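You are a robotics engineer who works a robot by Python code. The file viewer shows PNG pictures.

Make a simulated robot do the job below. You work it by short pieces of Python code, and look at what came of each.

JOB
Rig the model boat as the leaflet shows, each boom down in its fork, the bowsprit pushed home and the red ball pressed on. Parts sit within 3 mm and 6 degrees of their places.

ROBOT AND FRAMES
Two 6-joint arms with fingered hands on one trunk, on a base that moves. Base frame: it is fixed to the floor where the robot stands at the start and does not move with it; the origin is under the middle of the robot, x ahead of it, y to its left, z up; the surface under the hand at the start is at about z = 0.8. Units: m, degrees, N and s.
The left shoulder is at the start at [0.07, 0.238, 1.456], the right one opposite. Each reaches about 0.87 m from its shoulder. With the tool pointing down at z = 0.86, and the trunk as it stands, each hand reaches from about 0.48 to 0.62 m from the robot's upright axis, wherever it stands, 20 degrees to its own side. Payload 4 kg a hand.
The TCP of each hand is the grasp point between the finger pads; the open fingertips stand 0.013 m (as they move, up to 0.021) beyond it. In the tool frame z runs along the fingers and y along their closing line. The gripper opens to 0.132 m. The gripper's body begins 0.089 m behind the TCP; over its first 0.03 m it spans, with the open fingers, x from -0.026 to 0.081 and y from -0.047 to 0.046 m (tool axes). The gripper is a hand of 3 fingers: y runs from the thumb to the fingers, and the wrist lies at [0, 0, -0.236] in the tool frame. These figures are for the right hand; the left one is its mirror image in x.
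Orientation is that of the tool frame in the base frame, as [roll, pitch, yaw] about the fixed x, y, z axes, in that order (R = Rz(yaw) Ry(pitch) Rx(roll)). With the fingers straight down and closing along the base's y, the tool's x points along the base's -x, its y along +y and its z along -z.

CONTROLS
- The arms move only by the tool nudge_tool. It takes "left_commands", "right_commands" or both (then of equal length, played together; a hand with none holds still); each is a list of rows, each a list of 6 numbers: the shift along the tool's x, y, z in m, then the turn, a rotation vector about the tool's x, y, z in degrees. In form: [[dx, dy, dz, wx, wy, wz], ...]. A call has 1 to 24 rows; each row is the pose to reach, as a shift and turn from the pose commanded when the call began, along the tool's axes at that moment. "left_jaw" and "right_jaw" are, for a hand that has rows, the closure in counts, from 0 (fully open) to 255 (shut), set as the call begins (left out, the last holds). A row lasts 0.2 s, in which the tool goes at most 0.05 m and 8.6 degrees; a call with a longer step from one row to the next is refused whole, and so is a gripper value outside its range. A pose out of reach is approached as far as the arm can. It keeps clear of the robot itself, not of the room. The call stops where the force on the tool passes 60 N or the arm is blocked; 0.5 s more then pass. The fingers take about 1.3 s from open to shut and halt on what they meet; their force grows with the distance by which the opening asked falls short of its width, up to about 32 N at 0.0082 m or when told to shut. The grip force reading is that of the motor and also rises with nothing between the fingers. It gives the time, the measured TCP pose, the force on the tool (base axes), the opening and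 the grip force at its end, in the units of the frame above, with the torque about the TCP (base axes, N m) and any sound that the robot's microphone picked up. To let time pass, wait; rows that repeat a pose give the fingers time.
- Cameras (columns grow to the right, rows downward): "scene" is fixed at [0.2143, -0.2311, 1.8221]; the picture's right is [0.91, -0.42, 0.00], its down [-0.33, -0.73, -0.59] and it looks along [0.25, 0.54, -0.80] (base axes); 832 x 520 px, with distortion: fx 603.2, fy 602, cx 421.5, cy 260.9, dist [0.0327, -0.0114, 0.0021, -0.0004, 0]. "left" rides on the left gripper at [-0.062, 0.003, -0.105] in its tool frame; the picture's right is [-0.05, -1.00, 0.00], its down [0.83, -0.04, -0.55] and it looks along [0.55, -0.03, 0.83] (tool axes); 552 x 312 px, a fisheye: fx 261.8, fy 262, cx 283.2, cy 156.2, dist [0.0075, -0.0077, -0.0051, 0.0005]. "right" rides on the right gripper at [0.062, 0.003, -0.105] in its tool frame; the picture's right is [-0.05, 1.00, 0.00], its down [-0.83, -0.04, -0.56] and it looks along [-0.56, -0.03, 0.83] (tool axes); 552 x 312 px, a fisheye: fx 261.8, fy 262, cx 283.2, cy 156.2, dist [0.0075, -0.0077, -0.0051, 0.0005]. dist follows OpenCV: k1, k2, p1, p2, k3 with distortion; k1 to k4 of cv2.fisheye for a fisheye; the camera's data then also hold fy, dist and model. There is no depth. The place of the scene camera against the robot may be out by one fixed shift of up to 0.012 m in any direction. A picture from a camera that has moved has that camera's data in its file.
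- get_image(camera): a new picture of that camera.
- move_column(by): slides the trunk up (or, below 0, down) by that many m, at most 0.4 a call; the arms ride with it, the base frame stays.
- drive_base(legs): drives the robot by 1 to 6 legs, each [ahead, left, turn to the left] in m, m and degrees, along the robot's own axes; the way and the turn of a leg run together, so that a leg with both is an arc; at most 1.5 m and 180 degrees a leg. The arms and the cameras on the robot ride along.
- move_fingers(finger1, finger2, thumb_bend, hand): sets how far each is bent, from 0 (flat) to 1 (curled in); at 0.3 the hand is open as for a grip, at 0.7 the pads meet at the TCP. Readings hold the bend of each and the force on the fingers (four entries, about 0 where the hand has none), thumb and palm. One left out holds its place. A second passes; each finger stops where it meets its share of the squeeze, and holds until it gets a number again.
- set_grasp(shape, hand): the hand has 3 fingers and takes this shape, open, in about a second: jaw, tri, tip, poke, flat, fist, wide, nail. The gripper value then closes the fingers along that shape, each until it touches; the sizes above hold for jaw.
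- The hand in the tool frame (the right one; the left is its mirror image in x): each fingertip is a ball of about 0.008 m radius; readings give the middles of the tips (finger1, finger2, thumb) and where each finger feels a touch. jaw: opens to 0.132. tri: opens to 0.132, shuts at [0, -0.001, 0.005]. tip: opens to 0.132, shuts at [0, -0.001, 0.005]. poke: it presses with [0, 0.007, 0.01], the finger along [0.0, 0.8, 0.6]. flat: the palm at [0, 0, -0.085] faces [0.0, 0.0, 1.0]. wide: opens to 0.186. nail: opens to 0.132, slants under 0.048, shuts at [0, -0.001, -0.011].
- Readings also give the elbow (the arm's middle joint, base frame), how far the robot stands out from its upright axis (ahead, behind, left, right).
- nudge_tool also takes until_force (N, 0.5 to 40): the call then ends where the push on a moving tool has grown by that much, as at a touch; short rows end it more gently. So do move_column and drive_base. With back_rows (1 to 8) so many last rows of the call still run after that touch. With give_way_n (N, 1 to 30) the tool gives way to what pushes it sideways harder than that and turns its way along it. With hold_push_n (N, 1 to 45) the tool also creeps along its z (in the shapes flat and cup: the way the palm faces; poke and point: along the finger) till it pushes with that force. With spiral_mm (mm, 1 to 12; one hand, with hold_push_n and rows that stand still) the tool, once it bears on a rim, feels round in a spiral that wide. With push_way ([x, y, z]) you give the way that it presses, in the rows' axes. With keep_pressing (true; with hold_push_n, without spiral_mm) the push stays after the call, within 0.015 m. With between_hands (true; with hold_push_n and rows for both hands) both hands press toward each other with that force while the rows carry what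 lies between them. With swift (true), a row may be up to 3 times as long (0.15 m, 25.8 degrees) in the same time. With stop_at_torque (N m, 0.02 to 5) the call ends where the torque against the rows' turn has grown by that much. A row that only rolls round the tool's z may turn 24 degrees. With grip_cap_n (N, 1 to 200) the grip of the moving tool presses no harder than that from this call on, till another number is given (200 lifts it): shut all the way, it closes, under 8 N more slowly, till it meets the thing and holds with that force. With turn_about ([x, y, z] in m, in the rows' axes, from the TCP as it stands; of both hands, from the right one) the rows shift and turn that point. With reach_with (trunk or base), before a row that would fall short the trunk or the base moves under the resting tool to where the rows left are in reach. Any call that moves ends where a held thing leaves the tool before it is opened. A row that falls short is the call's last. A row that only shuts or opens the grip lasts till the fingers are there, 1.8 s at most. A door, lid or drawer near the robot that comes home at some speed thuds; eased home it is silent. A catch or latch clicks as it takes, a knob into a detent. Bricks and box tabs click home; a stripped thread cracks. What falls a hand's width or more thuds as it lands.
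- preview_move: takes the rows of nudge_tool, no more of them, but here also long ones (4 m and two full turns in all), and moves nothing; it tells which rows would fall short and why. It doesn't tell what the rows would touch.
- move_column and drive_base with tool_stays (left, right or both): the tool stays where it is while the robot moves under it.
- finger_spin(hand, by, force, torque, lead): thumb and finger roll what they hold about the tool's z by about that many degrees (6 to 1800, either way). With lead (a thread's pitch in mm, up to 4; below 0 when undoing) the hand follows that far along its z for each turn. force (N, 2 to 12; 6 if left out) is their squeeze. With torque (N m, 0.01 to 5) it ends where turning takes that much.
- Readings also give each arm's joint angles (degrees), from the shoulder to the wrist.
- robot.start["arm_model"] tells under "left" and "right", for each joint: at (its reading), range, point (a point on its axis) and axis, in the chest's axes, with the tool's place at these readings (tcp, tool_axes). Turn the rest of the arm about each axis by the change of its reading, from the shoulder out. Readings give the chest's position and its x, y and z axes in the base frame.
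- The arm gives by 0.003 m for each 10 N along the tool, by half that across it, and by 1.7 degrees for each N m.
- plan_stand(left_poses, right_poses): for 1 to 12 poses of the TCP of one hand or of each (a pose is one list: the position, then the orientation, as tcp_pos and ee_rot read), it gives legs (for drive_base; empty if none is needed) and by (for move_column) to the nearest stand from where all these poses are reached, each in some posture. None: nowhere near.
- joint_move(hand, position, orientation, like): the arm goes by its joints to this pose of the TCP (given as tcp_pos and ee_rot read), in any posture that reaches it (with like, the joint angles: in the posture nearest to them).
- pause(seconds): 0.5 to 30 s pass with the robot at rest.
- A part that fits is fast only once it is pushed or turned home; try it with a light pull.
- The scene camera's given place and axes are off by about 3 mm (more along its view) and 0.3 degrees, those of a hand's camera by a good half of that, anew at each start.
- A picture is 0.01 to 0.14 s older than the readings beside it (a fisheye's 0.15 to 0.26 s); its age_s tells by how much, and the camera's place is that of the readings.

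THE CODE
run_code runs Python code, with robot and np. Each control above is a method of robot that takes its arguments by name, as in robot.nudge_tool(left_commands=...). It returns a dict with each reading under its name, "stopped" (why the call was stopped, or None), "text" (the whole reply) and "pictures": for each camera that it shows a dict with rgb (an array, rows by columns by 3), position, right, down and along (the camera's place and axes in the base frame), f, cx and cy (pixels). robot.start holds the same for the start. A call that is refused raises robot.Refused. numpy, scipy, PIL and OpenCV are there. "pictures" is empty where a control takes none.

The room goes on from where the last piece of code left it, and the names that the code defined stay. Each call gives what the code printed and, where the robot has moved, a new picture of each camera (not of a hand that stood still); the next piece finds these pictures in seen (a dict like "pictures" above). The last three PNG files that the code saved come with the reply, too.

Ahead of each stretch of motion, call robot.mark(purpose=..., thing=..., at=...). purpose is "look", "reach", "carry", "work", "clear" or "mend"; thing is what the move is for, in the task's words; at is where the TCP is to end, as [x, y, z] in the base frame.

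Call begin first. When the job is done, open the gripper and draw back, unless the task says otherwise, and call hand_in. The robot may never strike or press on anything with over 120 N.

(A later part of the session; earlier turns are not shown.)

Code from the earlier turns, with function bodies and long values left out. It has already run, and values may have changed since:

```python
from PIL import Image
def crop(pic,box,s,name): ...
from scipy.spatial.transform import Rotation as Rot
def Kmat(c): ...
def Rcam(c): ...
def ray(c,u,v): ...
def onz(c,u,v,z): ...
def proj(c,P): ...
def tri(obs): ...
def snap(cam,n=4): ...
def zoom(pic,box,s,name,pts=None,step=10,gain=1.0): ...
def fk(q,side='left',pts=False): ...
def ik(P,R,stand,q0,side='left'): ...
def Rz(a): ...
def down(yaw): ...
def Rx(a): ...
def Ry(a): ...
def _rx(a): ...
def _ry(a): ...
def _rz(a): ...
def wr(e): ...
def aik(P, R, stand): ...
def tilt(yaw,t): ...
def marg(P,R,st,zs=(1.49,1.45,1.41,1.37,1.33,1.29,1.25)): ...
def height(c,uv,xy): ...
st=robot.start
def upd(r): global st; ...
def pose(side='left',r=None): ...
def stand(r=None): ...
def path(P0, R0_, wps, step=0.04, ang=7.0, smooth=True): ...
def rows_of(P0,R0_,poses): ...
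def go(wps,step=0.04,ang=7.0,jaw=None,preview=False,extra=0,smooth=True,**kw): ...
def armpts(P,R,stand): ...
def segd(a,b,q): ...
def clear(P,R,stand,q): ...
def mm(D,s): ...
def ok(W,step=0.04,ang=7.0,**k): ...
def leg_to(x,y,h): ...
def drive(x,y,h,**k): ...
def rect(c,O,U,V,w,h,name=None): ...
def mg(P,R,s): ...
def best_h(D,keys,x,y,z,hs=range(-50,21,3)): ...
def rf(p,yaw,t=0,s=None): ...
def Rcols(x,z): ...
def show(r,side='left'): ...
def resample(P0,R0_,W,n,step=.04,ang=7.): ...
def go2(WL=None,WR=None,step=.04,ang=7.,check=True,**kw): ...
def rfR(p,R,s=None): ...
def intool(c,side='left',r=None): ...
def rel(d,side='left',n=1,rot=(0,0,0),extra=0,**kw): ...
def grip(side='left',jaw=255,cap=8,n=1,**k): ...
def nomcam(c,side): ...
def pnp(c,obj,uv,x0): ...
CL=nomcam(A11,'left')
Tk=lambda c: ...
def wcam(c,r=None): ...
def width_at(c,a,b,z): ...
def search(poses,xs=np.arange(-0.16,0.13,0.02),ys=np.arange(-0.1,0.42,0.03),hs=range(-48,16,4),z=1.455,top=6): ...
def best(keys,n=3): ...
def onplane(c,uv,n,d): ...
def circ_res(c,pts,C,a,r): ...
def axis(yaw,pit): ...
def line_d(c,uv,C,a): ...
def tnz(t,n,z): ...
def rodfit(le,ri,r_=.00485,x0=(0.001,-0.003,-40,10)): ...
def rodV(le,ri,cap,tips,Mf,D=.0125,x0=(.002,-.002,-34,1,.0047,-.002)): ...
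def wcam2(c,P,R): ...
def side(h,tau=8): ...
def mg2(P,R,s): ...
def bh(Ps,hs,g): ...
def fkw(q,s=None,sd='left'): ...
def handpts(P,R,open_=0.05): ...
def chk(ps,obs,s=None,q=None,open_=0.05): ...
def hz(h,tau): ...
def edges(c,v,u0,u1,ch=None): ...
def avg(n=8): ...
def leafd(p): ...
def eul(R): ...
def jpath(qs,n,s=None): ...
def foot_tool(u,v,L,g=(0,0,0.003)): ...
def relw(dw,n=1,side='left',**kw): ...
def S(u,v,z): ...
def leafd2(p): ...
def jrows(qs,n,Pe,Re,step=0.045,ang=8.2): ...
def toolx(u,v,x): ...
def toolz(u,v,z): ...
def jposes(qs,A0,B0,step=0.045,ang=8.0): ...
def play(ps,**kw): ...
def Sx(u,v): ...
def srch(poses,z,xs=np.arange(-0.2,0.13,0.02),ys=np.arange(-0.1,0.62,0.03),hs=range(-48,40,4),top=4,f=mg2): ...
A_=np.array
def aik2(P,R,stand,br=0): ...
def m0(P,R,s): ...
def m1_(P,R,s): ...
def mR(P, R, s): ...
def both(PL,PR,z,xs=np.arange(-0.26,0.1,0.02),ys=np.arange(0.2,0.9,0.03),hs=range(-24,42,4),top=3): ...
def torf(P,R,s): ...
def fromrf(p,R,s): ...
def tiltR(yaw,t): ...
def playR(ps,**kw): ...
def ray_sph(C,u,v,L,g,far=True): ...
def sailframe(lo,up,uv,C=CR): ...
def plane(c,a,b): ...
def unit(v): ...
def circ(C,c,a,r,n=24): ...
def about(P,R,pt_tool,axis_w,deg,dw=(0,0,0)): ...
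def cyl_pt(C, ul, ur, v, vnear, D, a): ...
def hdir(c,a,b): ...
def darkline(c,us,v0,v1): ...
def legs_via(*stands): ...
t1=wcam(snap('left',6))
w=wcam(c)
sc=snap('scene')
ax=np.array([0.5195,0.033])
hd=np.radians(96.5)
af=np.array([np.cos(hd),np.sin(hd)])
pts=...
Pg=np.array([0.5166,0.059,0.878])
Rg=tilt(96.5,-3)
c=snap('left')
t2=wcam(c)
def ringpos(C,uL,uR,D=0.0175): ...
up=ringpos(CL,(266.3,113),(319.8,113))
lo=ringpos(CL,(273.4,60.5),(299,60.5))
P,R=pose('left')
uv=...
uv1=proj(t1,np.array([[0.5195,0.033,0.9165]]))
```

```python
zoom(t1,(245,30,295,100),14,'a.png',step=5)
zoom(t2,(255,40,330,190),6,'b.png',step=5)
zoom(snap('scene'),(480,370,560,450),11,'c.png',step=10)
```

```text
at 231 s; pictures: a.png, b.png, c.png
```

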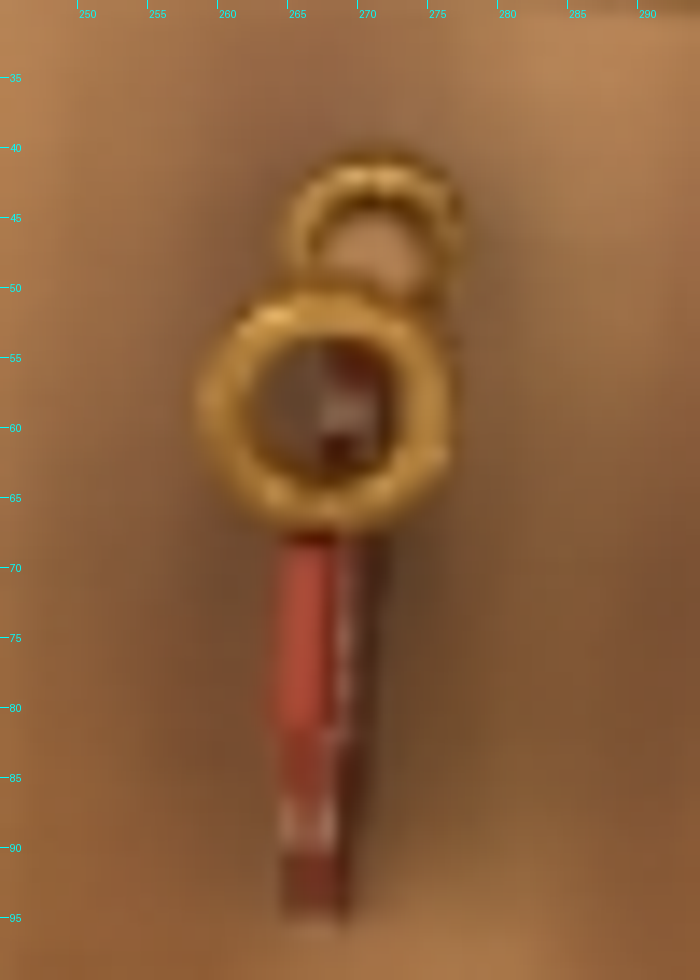

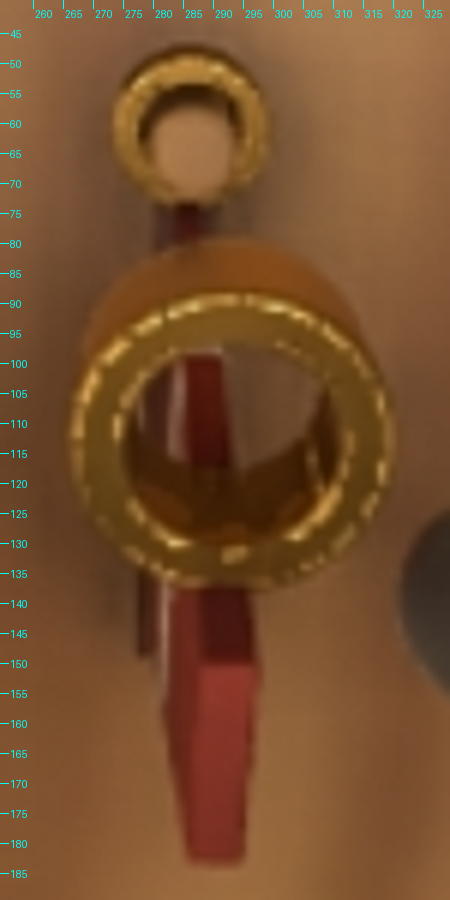

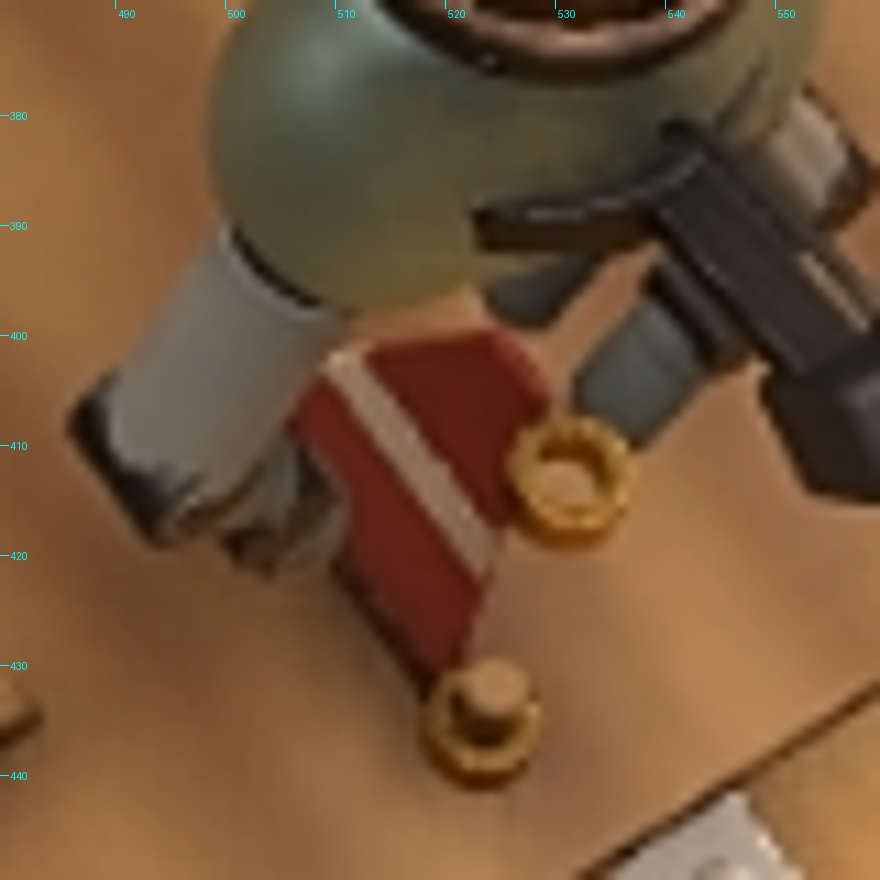

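```python
for D in (0.016,0.0165,0.017,0.0175,0.018):
    print(D,'up',ringpos(t1,(258.4,58.7),(277.2,58.7),D),ringpos(t2,(266.0,113),(320.2,113),D),'lo',ringpos(t1,(264.5,46.3),(278,46.3),D),ringpos(t2,(273.1,60.5),(299.3,60.5),D))
print(tri([(t1,267.8,58.8),(t2,293.1,113),Sx(531.3,412.2)]))
print(tri([(t1,271.2,46.3),(t2,286.2,60.7),Sx(523.5,434.5)]))
print(tri([(t1,267.8,58.8),(t2,293.1,113)]))
print(tri([(t1,271.2,46.3),(t2,286.2,60.7)]))
print(tri([(t1,266.5,68.3),(t2,292.7,150)]),tri([(t1,266,81.5),(t2,290.5,183)]))
```

```text
0.016 up [0.5191 0.029  0.9371] [0.5207 0.0295 0.9153] lo [0.5198 0.0292 0.8445] [0.5216 0.0291 0.8264]
0.0165 up [0.5192 0.0302 0.93  ] [0.5205 0.0304 0.913 ] lo [0.5199 0.0304 0.8345] [0.5213 0.03   0.8214]
0.017 up [0.5194 0.0314 0.923 ] [0.5202 0.0312 0.9107] lo [0.5201 0.0316 0.8246] [0.5211 0.0308 0.8163]
0.0175 up [0.5195 0.0326 0.916 ] [0.52   0.032  0.9085] lo [0.5202 0.0328 0.8147] [0.5209 0.0316 0.8113]
0.018 up [0.5196 0.0339 0.9089] [0.5198 0.0329 0.9062] lo [0.5204 0.0341 0.8048] [0.5207 0.0325 0.8063]
(array([0.5202, 0.0329, 0.9106]), [array([-0.5, -1. ]), array([-0.7,  4.5]), array([-0.2,  0.6])])
(array([0.5207, 0.0319, 0.8166]), [array([-0.2, -0.6]), array([0.3, 1.5]), array([-0. ,  0.1])])
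(array([0.5194, 0.0353, 0.9005]), [array([ 0.3, -0.1]), array([-0.9,  0.4])])
(array([0.5204, 0.0352, 0.793 ]), [array([ 0.2, -0.2]), array([-0.4,  0.4])])
(array([0.5187, 0.0422, 0.9149]), [array([ 0.2, -0. ]), array([-0.5,  0.1])]) (array([0.5168, 0.0553, 0.9145]), [array([-0.1,  0. ]), array([ 0.2, -0. ])])
at 231 s; pictures: none, as the robot has not moved
```

```python
r=rel([-0.003,0,0.0062],'left',n=2)
P,R=pose('left'); print('tips world',[P+R@np.array(t) for t in st['left_fingertips']])
c=snap('left'); t3=wcam(c); zoom(c,(170,0,400,230),4,'a.png',step=20)
```

```text
left stopped None t 231.9 pos [0.5196, 0.055, 0.8721] rot [-179.9, 3.1, 96.4] F [-0.1, -0.1, 0.3]  M [0.01, 0.0, -0.02] w 0.0374 gf 0.1
   q [-9.4, 24.5, 0.0, 89.6, 27.0, -78.0, 41.4] stand (0.0001, -0.0348, -35.6, 1.4834) ff [0.0, 0.0, 0.0, 0.0, 0.0, 0.0] {}
tips world [array([0.5478, 0.046 , 0.8681]), array([0.5444, 0.0692, 0.8661]), array([0.4925, 0.0521, 0.8687])]
at 232 s; pictures: scene, left, a.png
```

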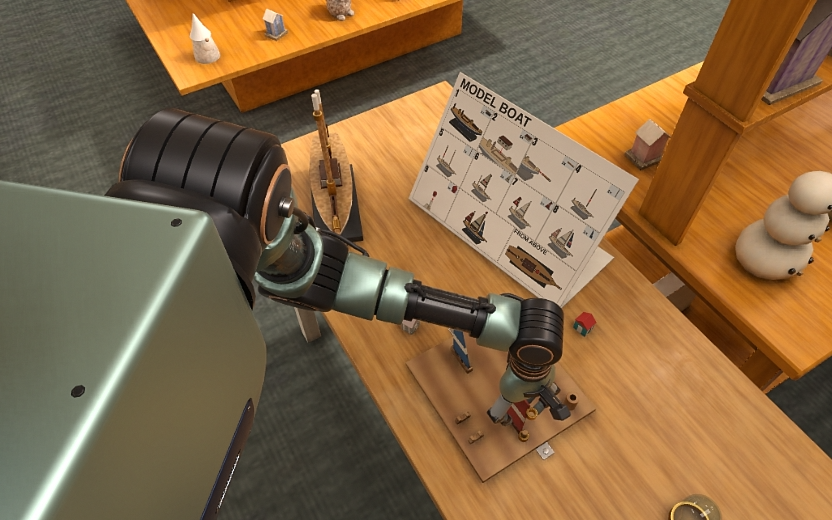

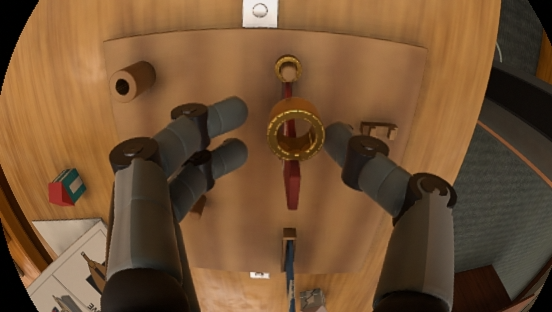

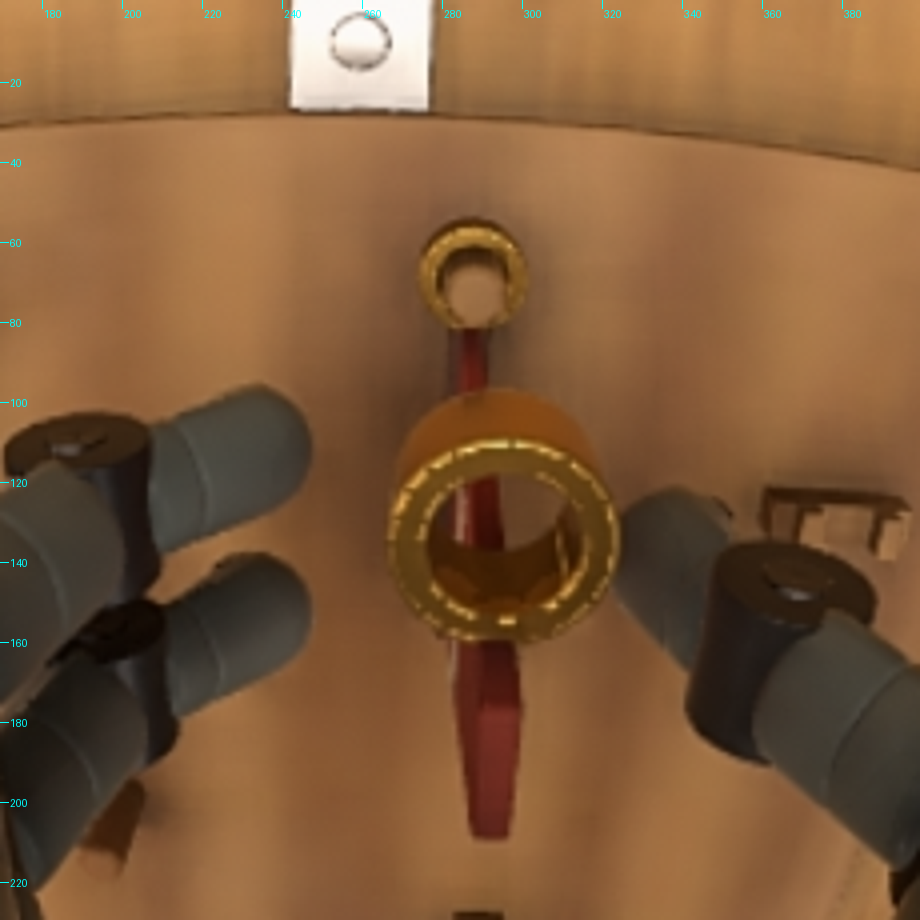

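```python
print(ringpos(CL,(266.3,135),(324.5,135)),ringpos(CL,(274,69),(301.5,69)))
r=grip('left',255,10)
c=snap('left'); t4=wcam(c); zoom(c,(170,0,400,230),4,'a.png',step=20)
print({k:v for k,v in r.items() if 'touch' in k or 'feel' in k})
```

```text
[-0.0237 -0.0019 -0.0352] [-0.0191 -0.0013  0.0602]
left stopped None t 234.3 pos [0.5197, 0.0551, 0.872] rot [-179.9, 3.1, 96.5] F [-0.2, 0.3, -1.3] [-0.01, 0.12, 0.03] M [0.02, 0.0, 0.01] w 0.0022 gf 10.1
   q [-9.4, 24.5, 0.0, 89.6, 27.0, -78.0, 41.5] stand (0.0001, -0.0348, -35.6, 1.4834) ff [3.8, 3.8, 0.1, 0.0, 7.4, 0.1] {'left_touch': [[-0.0116, 0.0018, 0.0052], [0.0119, 0.002, 0.0037], [-0.0003, -0.001, 0.0027]]}
   tips [[-0.0131, 0.0073, 0.0044], [0.0118, 0.0073, 0.0044], [-0.0004, -0.0077, 0.0031]]
{'left_touch': [[-0.0116, 0.0018, 0.0052], [0.0119, 0.002, 0.0037], [-0.0003, -0.001, 0.0027]]}
at 234 s; pictures: scene, left, a.png
```

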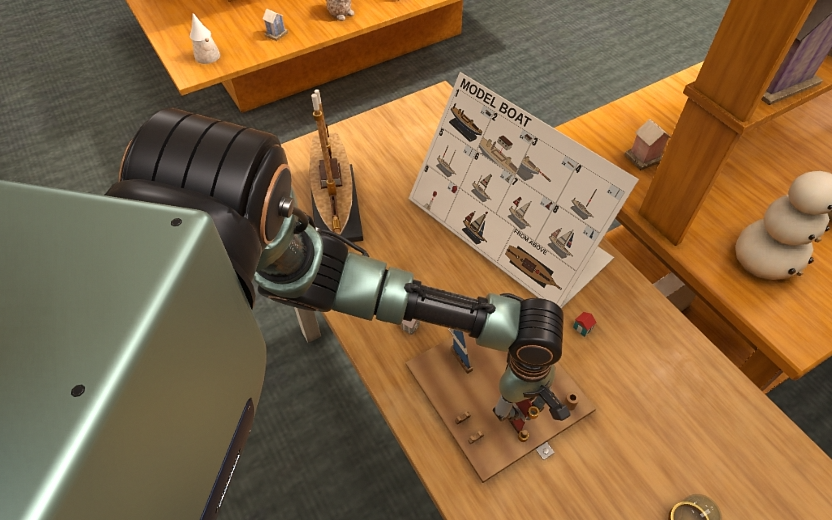

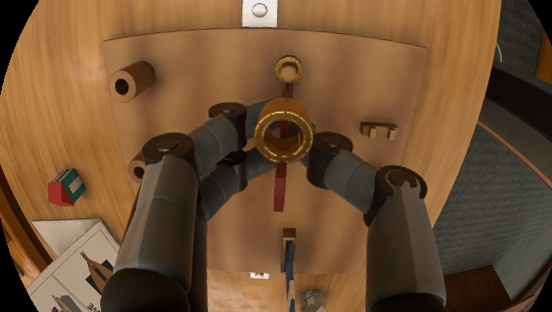

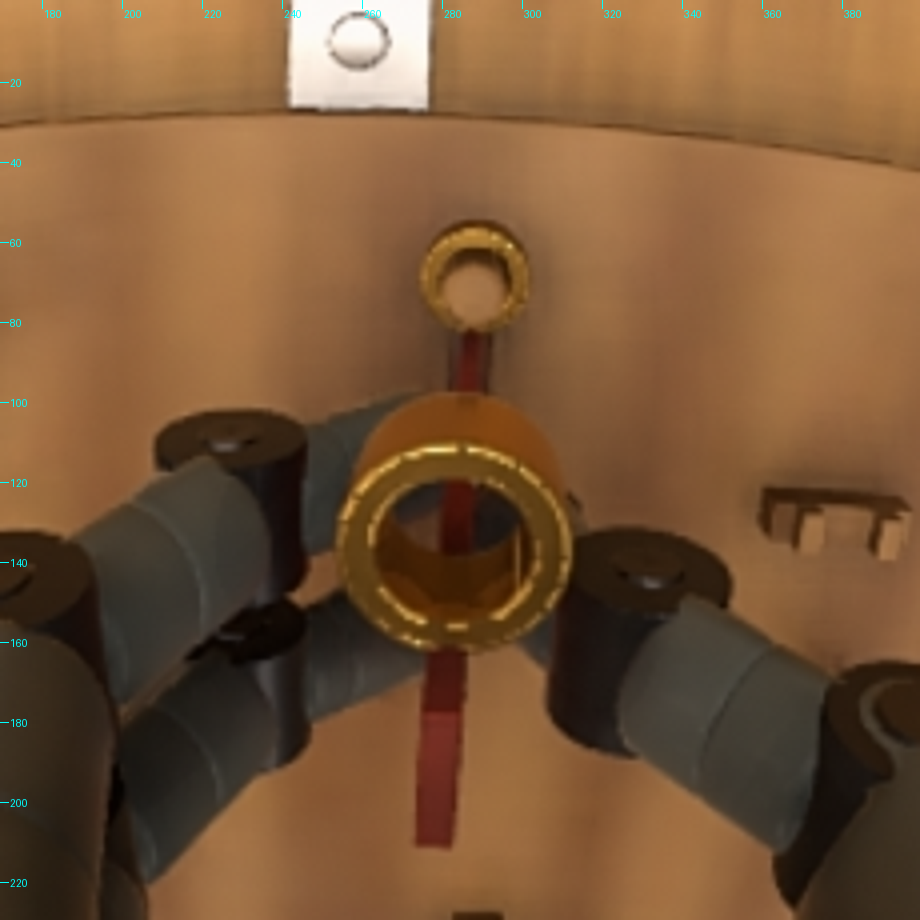

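```python
S=stand(); RB=(0.05,0.38,0.0,S[3])
Rpl=tilt(75.3,-3); Ppl=np.array([0.4356,0.772,1.135])
for z in (1.14,1.05,0.975): print(z,m0(np.r_[Ppl[:2],z],Rpl,RB),aik2(np.r_[Ppl[:2],z],Rpl,RB))
pc,Rc=torf(Ppl+[0.055,0,0.005],Rpl,RB); print(pc)
Pc,Rcw=fromrf(pc,Rc,S); print(Pc,m0(Pc,Rcw,S))
P,R=pose('left')
ps=path(P,R,[(P+[0,0,0.045],R),(P+[0.01,0,0.12],R),(Pc,Rcw)],0.035,7)
print(len(ps),robot.preview_move(left_commands=rows_of(P,R,ps))['text'])
# swept places
for f in np.linspace(0,1,6):
    s=tuple(np.array(S)*(1-f)+np.array(RB)*f); print(np.round(s,3),fromrf(pc,Rc,s)[0], 'right',fromrf(*torf(*pose('right'),S),s)[0])
print(torf(*pose('right'),S))
```

```text
1.14 11.295738117932245 (-0.44305781105554254, 57.775368385550806, 118.27924533280905, 103.70426188206775, 11.295738117932245)
1.05 15.121720903394674 (-4.669504658186378, 44.33375953744345, 110.33475764063407, 99.87827909660533, 15.121720903394674)
0.975 21.462809303368402 (-5.463904343359219, 34.728132708821136, 100.38202939328752, 93.5371906966316, 21.462809303368402)
[ 0.4406  0.392  -0.3434]
[0.5865 0.0275 1.14  ] -1.3853962059809675
12 every row is in reach
left fingertips at the last pose, as now bent (base frame): [[0.579, 0.013, 1.136], [0.598, 0.029, 1.136], [0.578, 0.033, 1.138]]
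[  0.     -0.035 -35.6     1.483] [0.5865 0.0275 1.14  ] right [ 0.1704 -0.5365  1.1002]
[  0.01    0.048 -28.48    1.483] [0.5843 0.1826 1.14  ] right [ 0.2413 -0.4286  1.1002]
[  0.02    0.131 -21.36    1.483] [0.5732 0.3357 1.14  ] right [ 0.3085 -0.3133  1.1002]
[  0.03    0.214 -14.24    1.483] [0.5535 0.4857 1.14  ] right [ 0.3714 -0.1911  1.1002]
[ 0.04   0.297 -7.12   1.483] [0.5258 0.6314 1.14  ] right [ 0.4289 -0.0627  1.1002]
[0.05  0.38  0.    1.483] [0.4906 0.772  1.14  ] right [0.4805 0.0712 1.1002]
(array([ 0.4305, -0.3088, -0.3832]), array([[ 0.031 ,  0.9987,  0.04  ],
       [ 0.6121, -0.0506,  0.7891],
       [ 0.7902,  0.    , -0.6129]]))
at 234 s; pictures: scene
```

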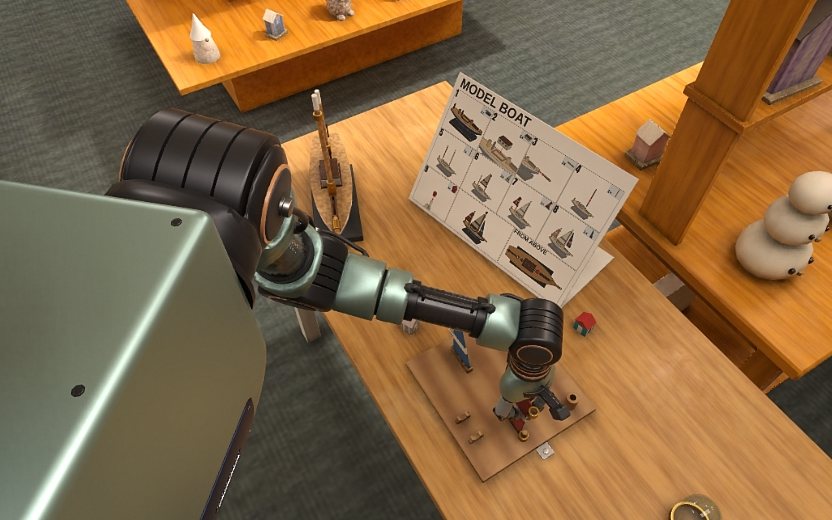

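```python
robot.mark(purpose='carry',thing='red sail',at=[0.4356,0.772,0.976])
r=relw([0,0,0.04],n=5,until_force=5)
c=snap('left'); t5=wcam(c); zoom(c,(170,0,400,230),4,'a.png',step=20); print(r['left_touch'])
```

```text
left stopped None t 236.4 pos [0.5177, 0.0545, 0.9118] rot [-179.9, 3.1, 96.5] F [0.0, 0.6, -0.8]  M [-0.04, -0.01, -0.03] w 0.0022 gf 9.5
   q [-11.2, 28.3, 0.0, 97.6, 30.1, -83.2, 45.5] stand (0.0001, -0.0348, -35.6, 1.4821) ff [3.9, 3.7, 0.0, 0.0, 7.8, 0.1] {'left_touch': [[-0.0123, 0.0017, 0.0042], [0.0116, 0.0023, 0.0044], [0.0002, -0.0007, 0.0033]]}
[[-0.0123, 0.0017, 0.0042], [0.0116, 0.0023, 0.0044], [0.0002, -0.0007, 0.0033]]
at 236 s; pictures: scene, left, a.png
```

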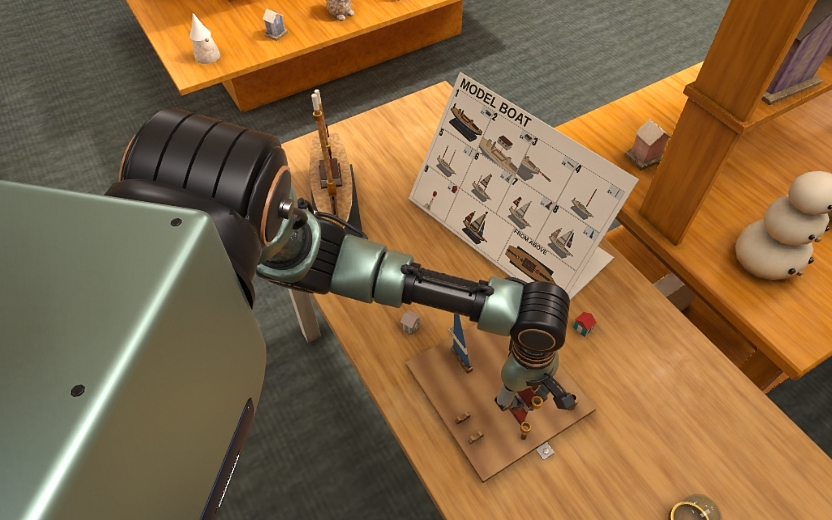

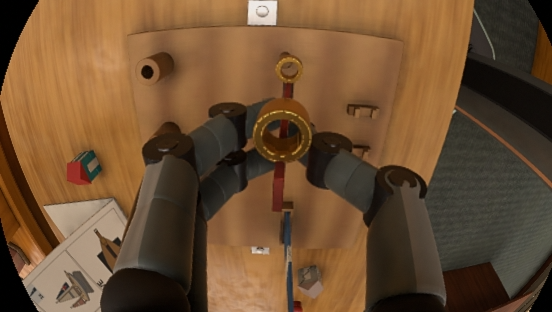

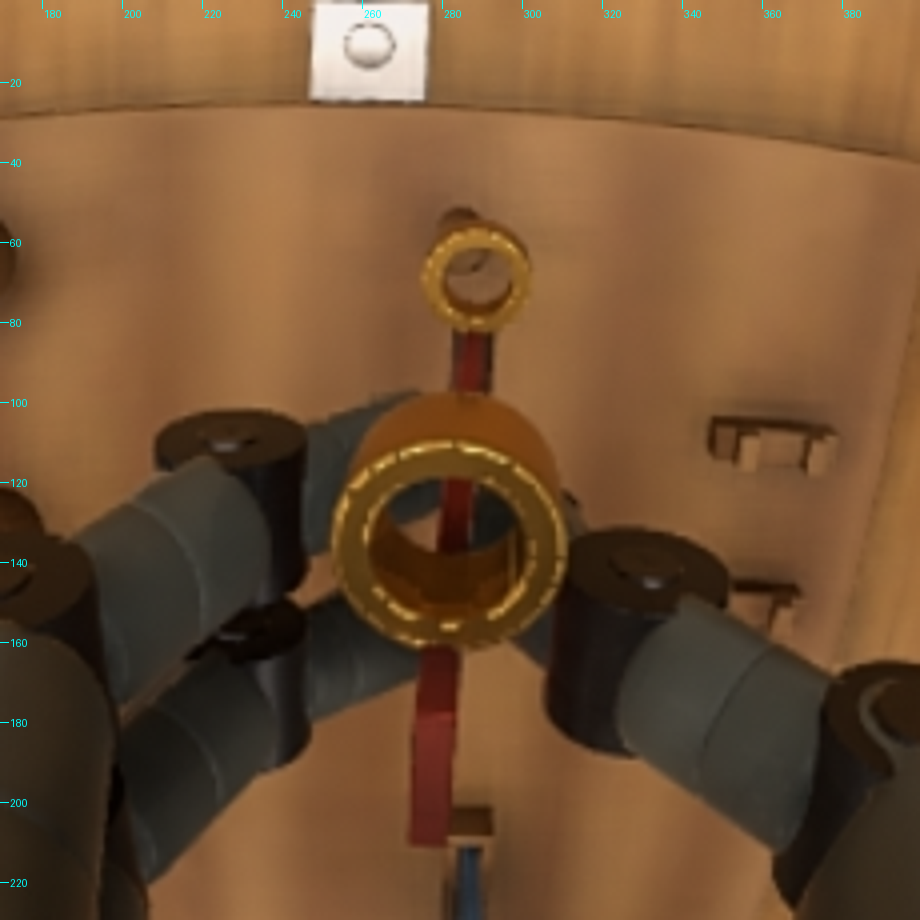

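```python
S=stand(); RB=(0.05,0.38,0.0,S[3])
pc,Rc=torf(Ppl+[0.05,0,0.003],Rpl,RB); Pc,Rcw=fromrf(pc,Rc,S)
P,R=pose('left')
r=go2(WL=[(P+[0.005,-0.002,0.06],R),(Pc,Rcw)],step=0.035,ang=7)
if r is not None and r['stopped'] is None and abs(r['left_width']-0.0022)<0.001:
    r=drive(*RB[:3])
    c=snap('left'); t6=wcam(c); zoom(c,(170,0,400,230),4,'a.png',step=20); print(r['left_touch'])
```

```text
left stopped None t 238.9 pos [0.5828, 0.0312, 1.1392] rot [180.0, 3.0, 39.8] F [0.3, 0.6, 0.3]  M [-0.03, 0.01, 0.0] w 0.0021 gf 10.1
   q [11.1, 44.0, 0.0, 110.0, 52.0, -114.7, 2.0] stand (0.0001, -0.0348, -35.6, 1.4824) ff [3.7, 3.8, 0.0, 0.0, 7.7, 0.1] {'left_touch': [[-0.0116, 0.0025, 0.0033], [0.0123, 0.0023, 0.004], [0.0, -0.0017, 0.0044]]}
leg [-0.081  0.417 35.6  ]
left stopped None t 241.8 pos [0.4852, 0.7792, 1.139] rot [-179.9, 2.8, 75.4] F [0.7, -0.7, -0.7]  M [0.02, -0.02, -0.01] w 0.0018 gf 10.0
   q [11.3, 43.5, 0.0, 109.7, 51.5, -115.0, 1.4] stand (0.0499, 0.3876, 0.3, 1.4818) ff [4.2, 3.7, 0.0, 0.0, 8.0, 0.1] {'left_touch': [[-0.0113, 0.002, 0.0036], [0.0119, 0.0022, 0.0042], [0.0005, -0.0012, 0.0045]]}
[[-0.0113, 0.002, 0.0036], [0.0119, 0.0022, 0.0042], [0.0005, -0.0012, 0.0045]]
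at 242 s; pictures: scene, right, left, a.png
```

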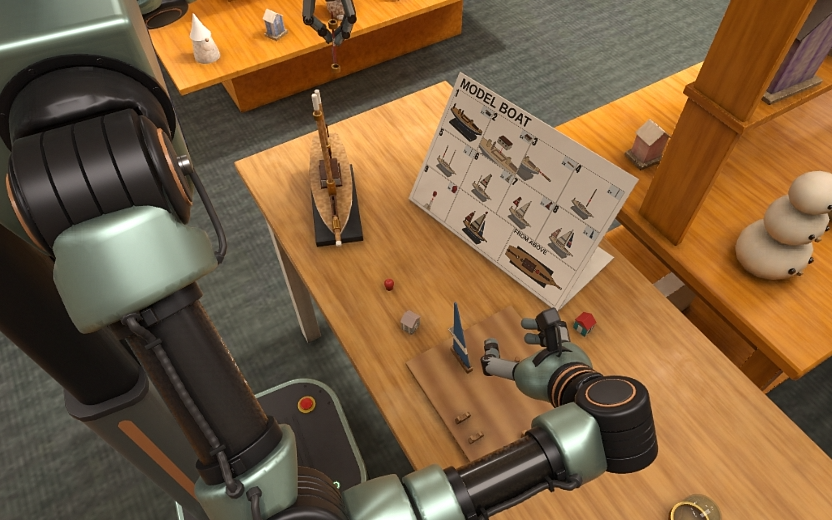

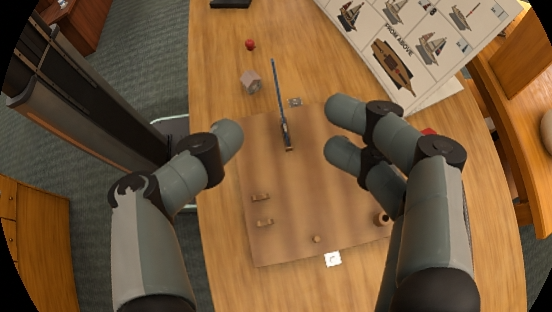

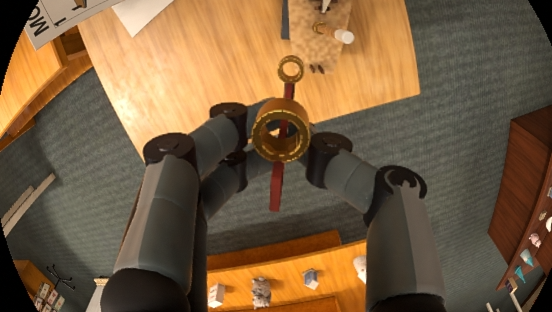

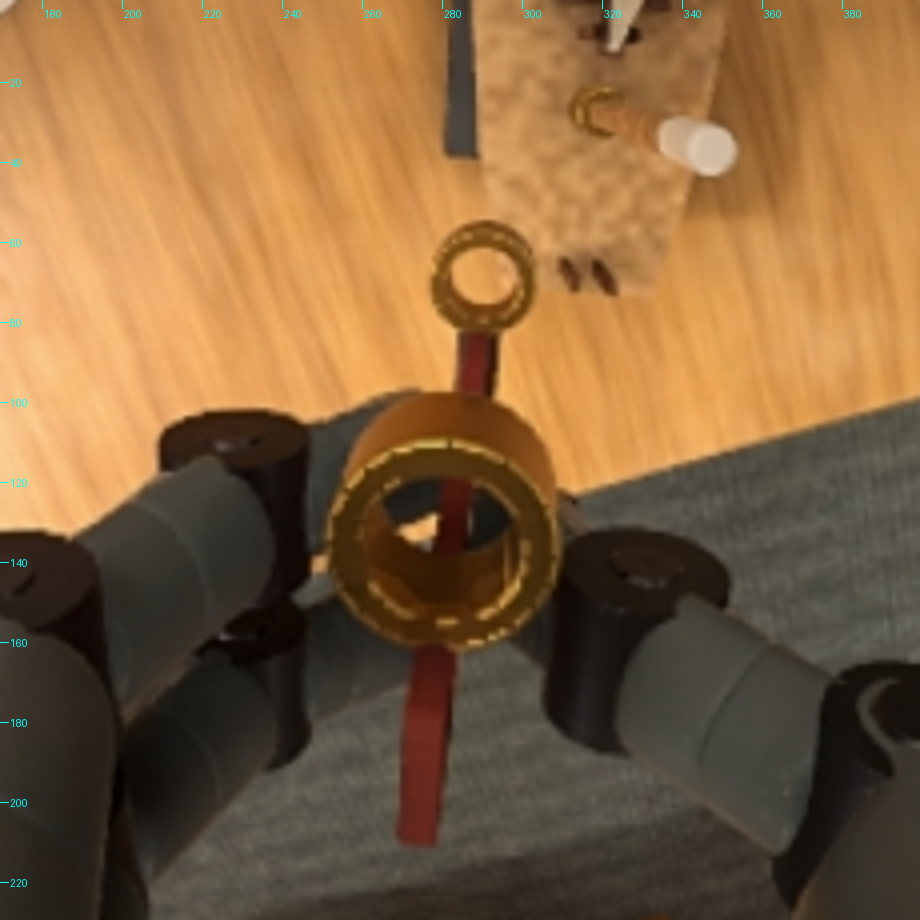

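```python
zoom(t6,(270,10,365,90),10,'a.png',step=5)
sc=snap('scene'); zoom(sc,(290,0,370,130),8,'b.png',step=10)
P,R=pose('left')
D=0.0172
up=ringpos(CL,(251.2,136),(309.8,136),D); lo=ringpos(CL,(277.2,68.7),(303.5,68.7),D); print(up,lo,unit(up-lo),R@unit(up-lo))
print('mizzen top',onz(t6,347.3,36.5,1.055),'socket',onz(t6,318.7,27,0.911),'fork',onz(t6,312.7,70.5,0.921),onz(t6,322.6,71.5,0.921))
```

```text
[-0.024   0.0026 -0.0369] [-0.0182 -0.0031  0.0648] [-0.0575  0.0559 -0.9968] [ 0.0536 -0.023   0.9983]
mizzen top [0.4318 0.7467 1.055 ] socket [0.4336 0.7469 0.911 ] fork [0.4514 0.7993 0.921 ] [0.4393 0.8028 0.921 ]
at 242 s; pictures: a.png, b.png
```

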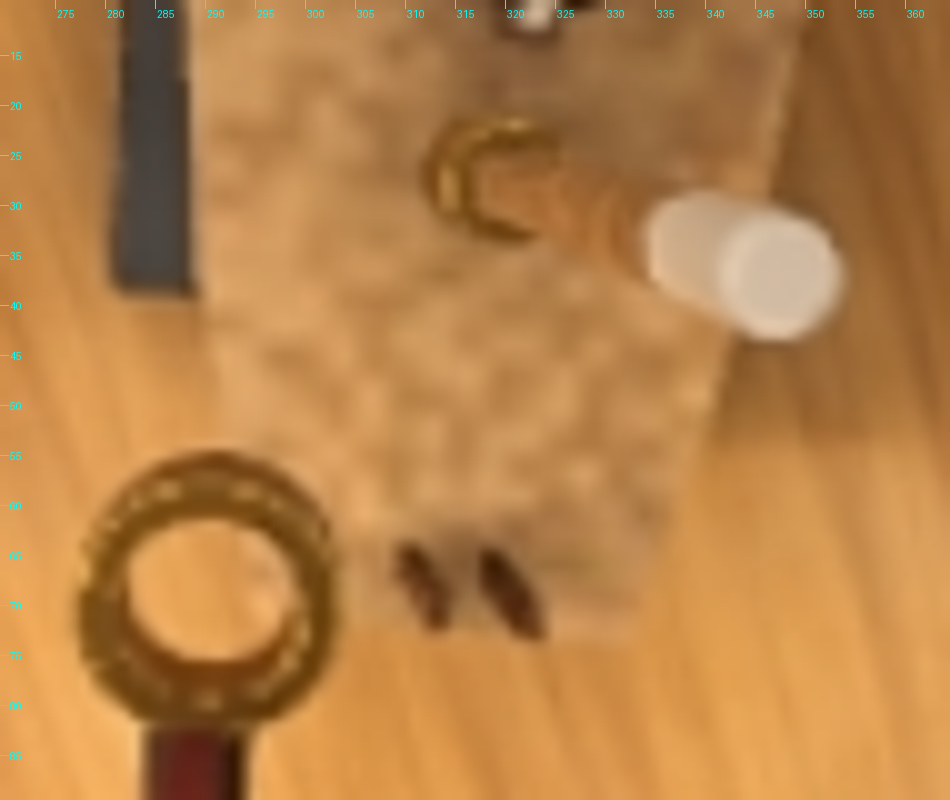

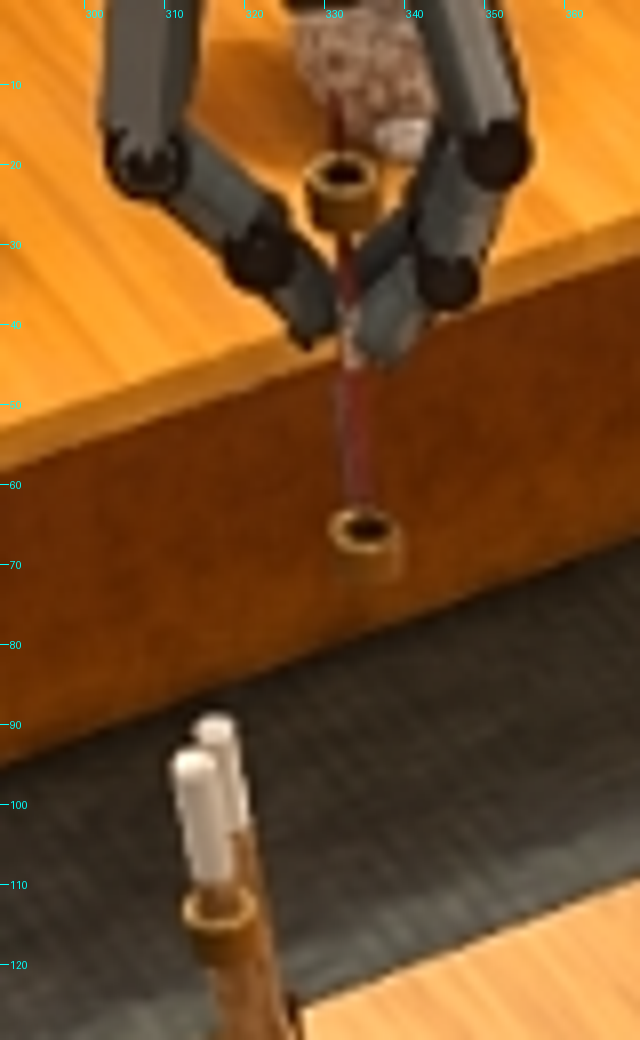

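```python
def redframe(upL,upR,loc,D=0.0172,L=0.096):
    up=ringpos(CL,upL,upR,D); o=A_(CL['position']); d=ray(CL,*loc)
    b=d@(o-up); t=-b+np.sqrt(b*b-((o-up)@(o-up)-L*L)); lo=o+d*t
    a=unit(up-lo); f=unit(A_([1,0,0.])-a*a[0]); return lo,up,np.array([f,np.cross(a,f),a]).T
lo,up,F=redframe((251.2,136),(309.8,136),(290.3,69.2)); print(lo,up,F[:,2])
def sailpose(lo,F,plo,head,axis=(0,0,1.)):
    a=unit(A_(axis)); f=A_([np.cos(np.radians(head)),np.sin(np.radians(head)),0]); f=unit(f-a*(f@a))
    Rw=np.array([f,np.cross(a,f),a]).T@F.T; return A_(plo)-Rw@lo,Rw
Pn,Rn=sailpose(lo,F,(0.4320,0.7467,1.055+0.022),76.0); print(Pn,Rot.from_matrix(Rn).as_euler('xyz',degrees=True),m0(Pn,Rn,stand()))
r=go2(WL=[(Pn,Rn)],step=0.015,ang=3)
c=snap('left'); t7=wcam(c); zoom(c,(240,10,340,170),6,'a.png',step=5); print(r['left_touch'])
sc=snap('scene'); zoom(sc,(290,0,370,130),8,'b.png',step=10)
```

```text
[-0.0193 -0.0028  0.0588] [-0.024   0.0026 -0.0369] [-0.049   0.0568 -0.9972]
[0.4369 0.7684 1.1348] [176.7401   2.8089  76.    ] 15.38032009103624
left stopped None t 243.8 pos [0.4356, 0.7709, 1.1348] rot [176.8, 2.7, 76.2] F [-0.3, -0.5, 0.0]  M [0.02, 0.01, 0.02] w 0.0012 gf 10.0
   q [-6.2, 64.2, 0.0, 122.5, 66.4, -94.2, 15.4] stand (0.0499, 0.3878, 0.3, 1.4812) ff [4.2, 3.3, 0.1, 0.1, 7.7, 0.0] {'left_touch': [[-0.0106, 0.0006, 0.0036], [0.0114, 0.0018, 0.0044], [-0.0002, -0.0014, 0.004]]}
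[[-0.0106, 0.0006, 0.0036], [0.0114, 0.0018, 0.0044], [-0.0002, -0.0014, 0.004]]
at 244 s; pictures: scene, left, a.png, b.png
```

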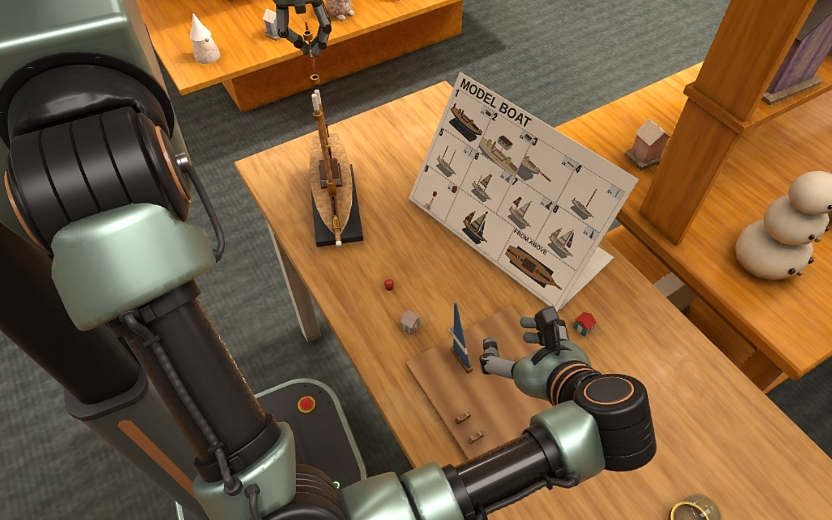

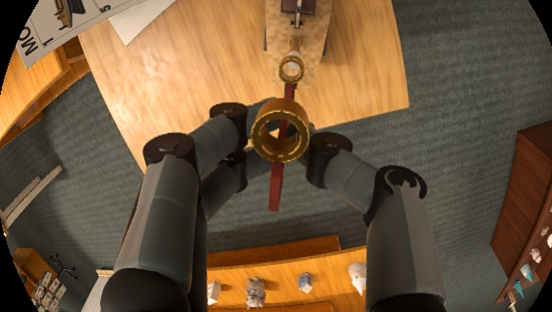

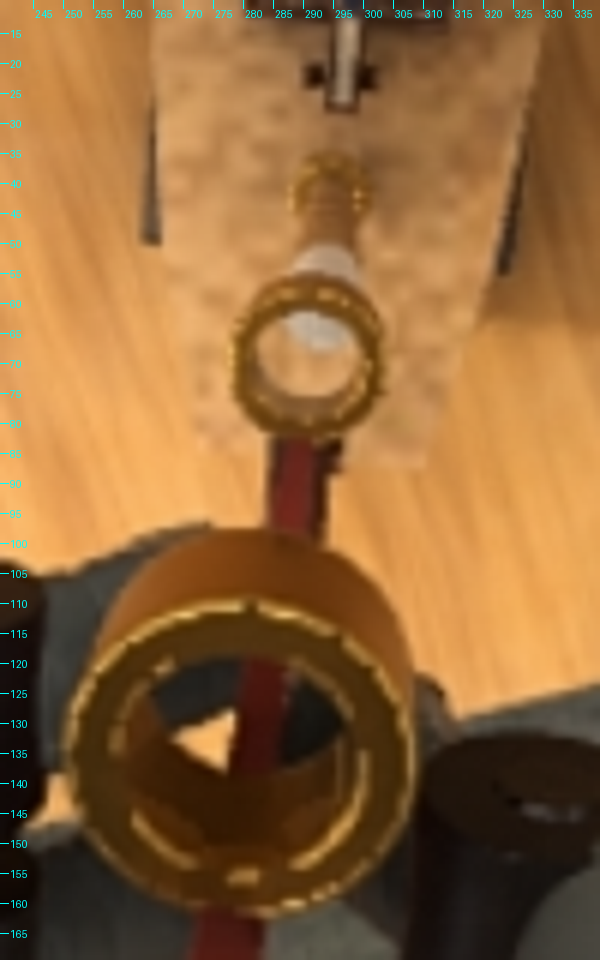

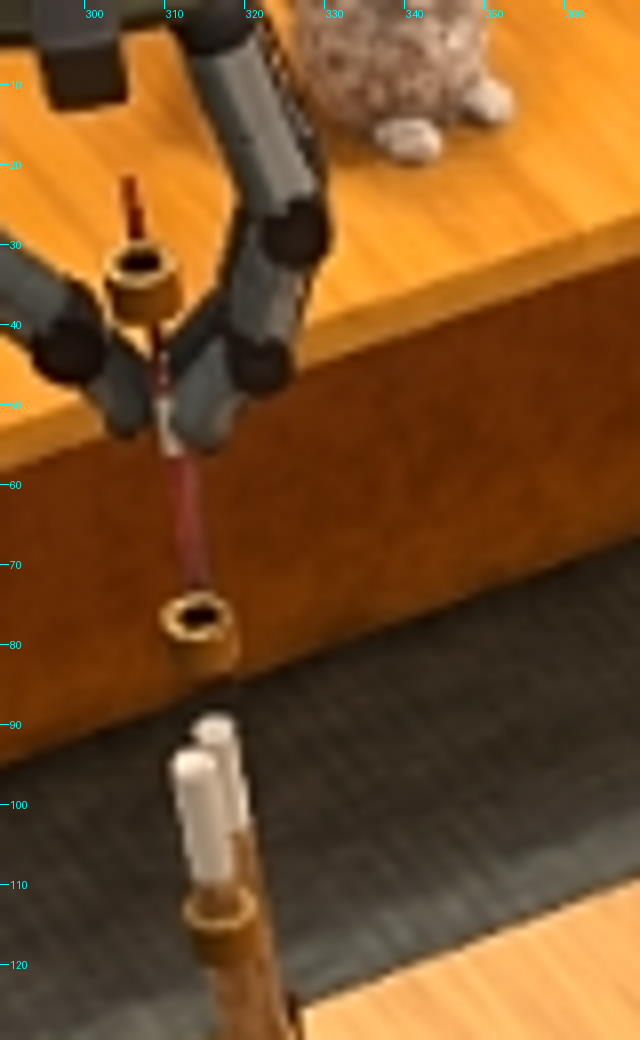

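```python
zoom(t7,(270,28,312,92),14,'a.png',step=5)
lo,up,F=redframe((250.3,136),(309.0,136),(290.6,69.2)); P,R=pose('left'); print(lo,up,R@F[:,2])
print('lo world',P+R@lo,'up',P+R@up)
print(tri([(t6,347.3,36.8),(t7,293.2,61.2)]),tri([(t6,347.3,36.8),(t7,293.2,61.2),Sx(316.1,90.2)]))
print(onz(t7,293.2,61.2,1.055),onz(t7,294.6,41.3,0.911))
print('scene lo',tri([(t7,290.6,69.2),Sx(314.1,76.3)]))
```

```text
[-0.0194 -0.003   0.0586] [-0.0241  0.0029 -0.0371] [ 0.005  -0.0032  1.    ]
lo world [0.4306 0.7493 1.0771] up [0.4311 0.749  1.1731]
(array([0.4297, 0.7489, 1.0463]), [array([0.4, 1.1]), array([-0.4, -1.1])]) (array([0.4297, 0.7483, 1.0516]), [array([2. , 1.1]), array([-0.7, -0.6]), array([0.5, 0.2])])
[0.4291 0.7483 1.055 ] [0.43  0.748 0.911]
scene lo (array([0.4297, 0.7477, 1.0856]), [array([0.6, 0. ]), array([ 0.2, -0. ])])
at 244 s; pictures: a.png
```

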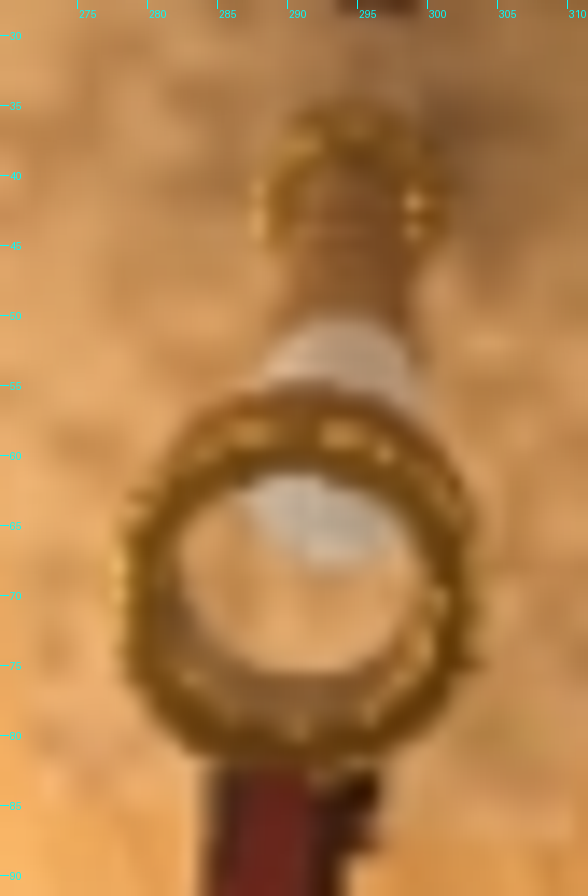

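```python
r=relw([-0.001,0,-0.014],n=3,until_force=2.5)
c=snap('left'); t8=wcam(c); zoom(t8,(270,28,312,92),14,'a.png',step=5); print(r['left_touch'])
sc=snap('scene'); zoom(sc,(295,25,345,125),9,'b.png',step=5)
```

```text
left stopped None t 244.9 pos [0.4338, 0.771, 1.1202] rot [176.8, 2.7, 76.2] F [0.5, -0.3, -0.3]  M [-0.01, 0.01, -0.02] w 0.001 gf 9.8
   q [-7.0, 61.1, 0.0, 121.6, 63.3, -94.6, 13.9] stand (0.0499, 0.3879, 0.3, 1.4812) ff [4.4, 3.4, 0.0, 0.0, 7.6, 0.1] {'left_touch': [[-0.011, 0.0013, 0.0041], [0.0118, 0.002, 0.006], [-0.0007, -0.0008, 0.0035]]}
[[-0.011, 0.0013, 0.0041], [0.0118, 0.002, 0.006], [-0.0007, -0.0008, 0.0035]]
at 245 s; pictures: scene, left, a.png, b.png
```

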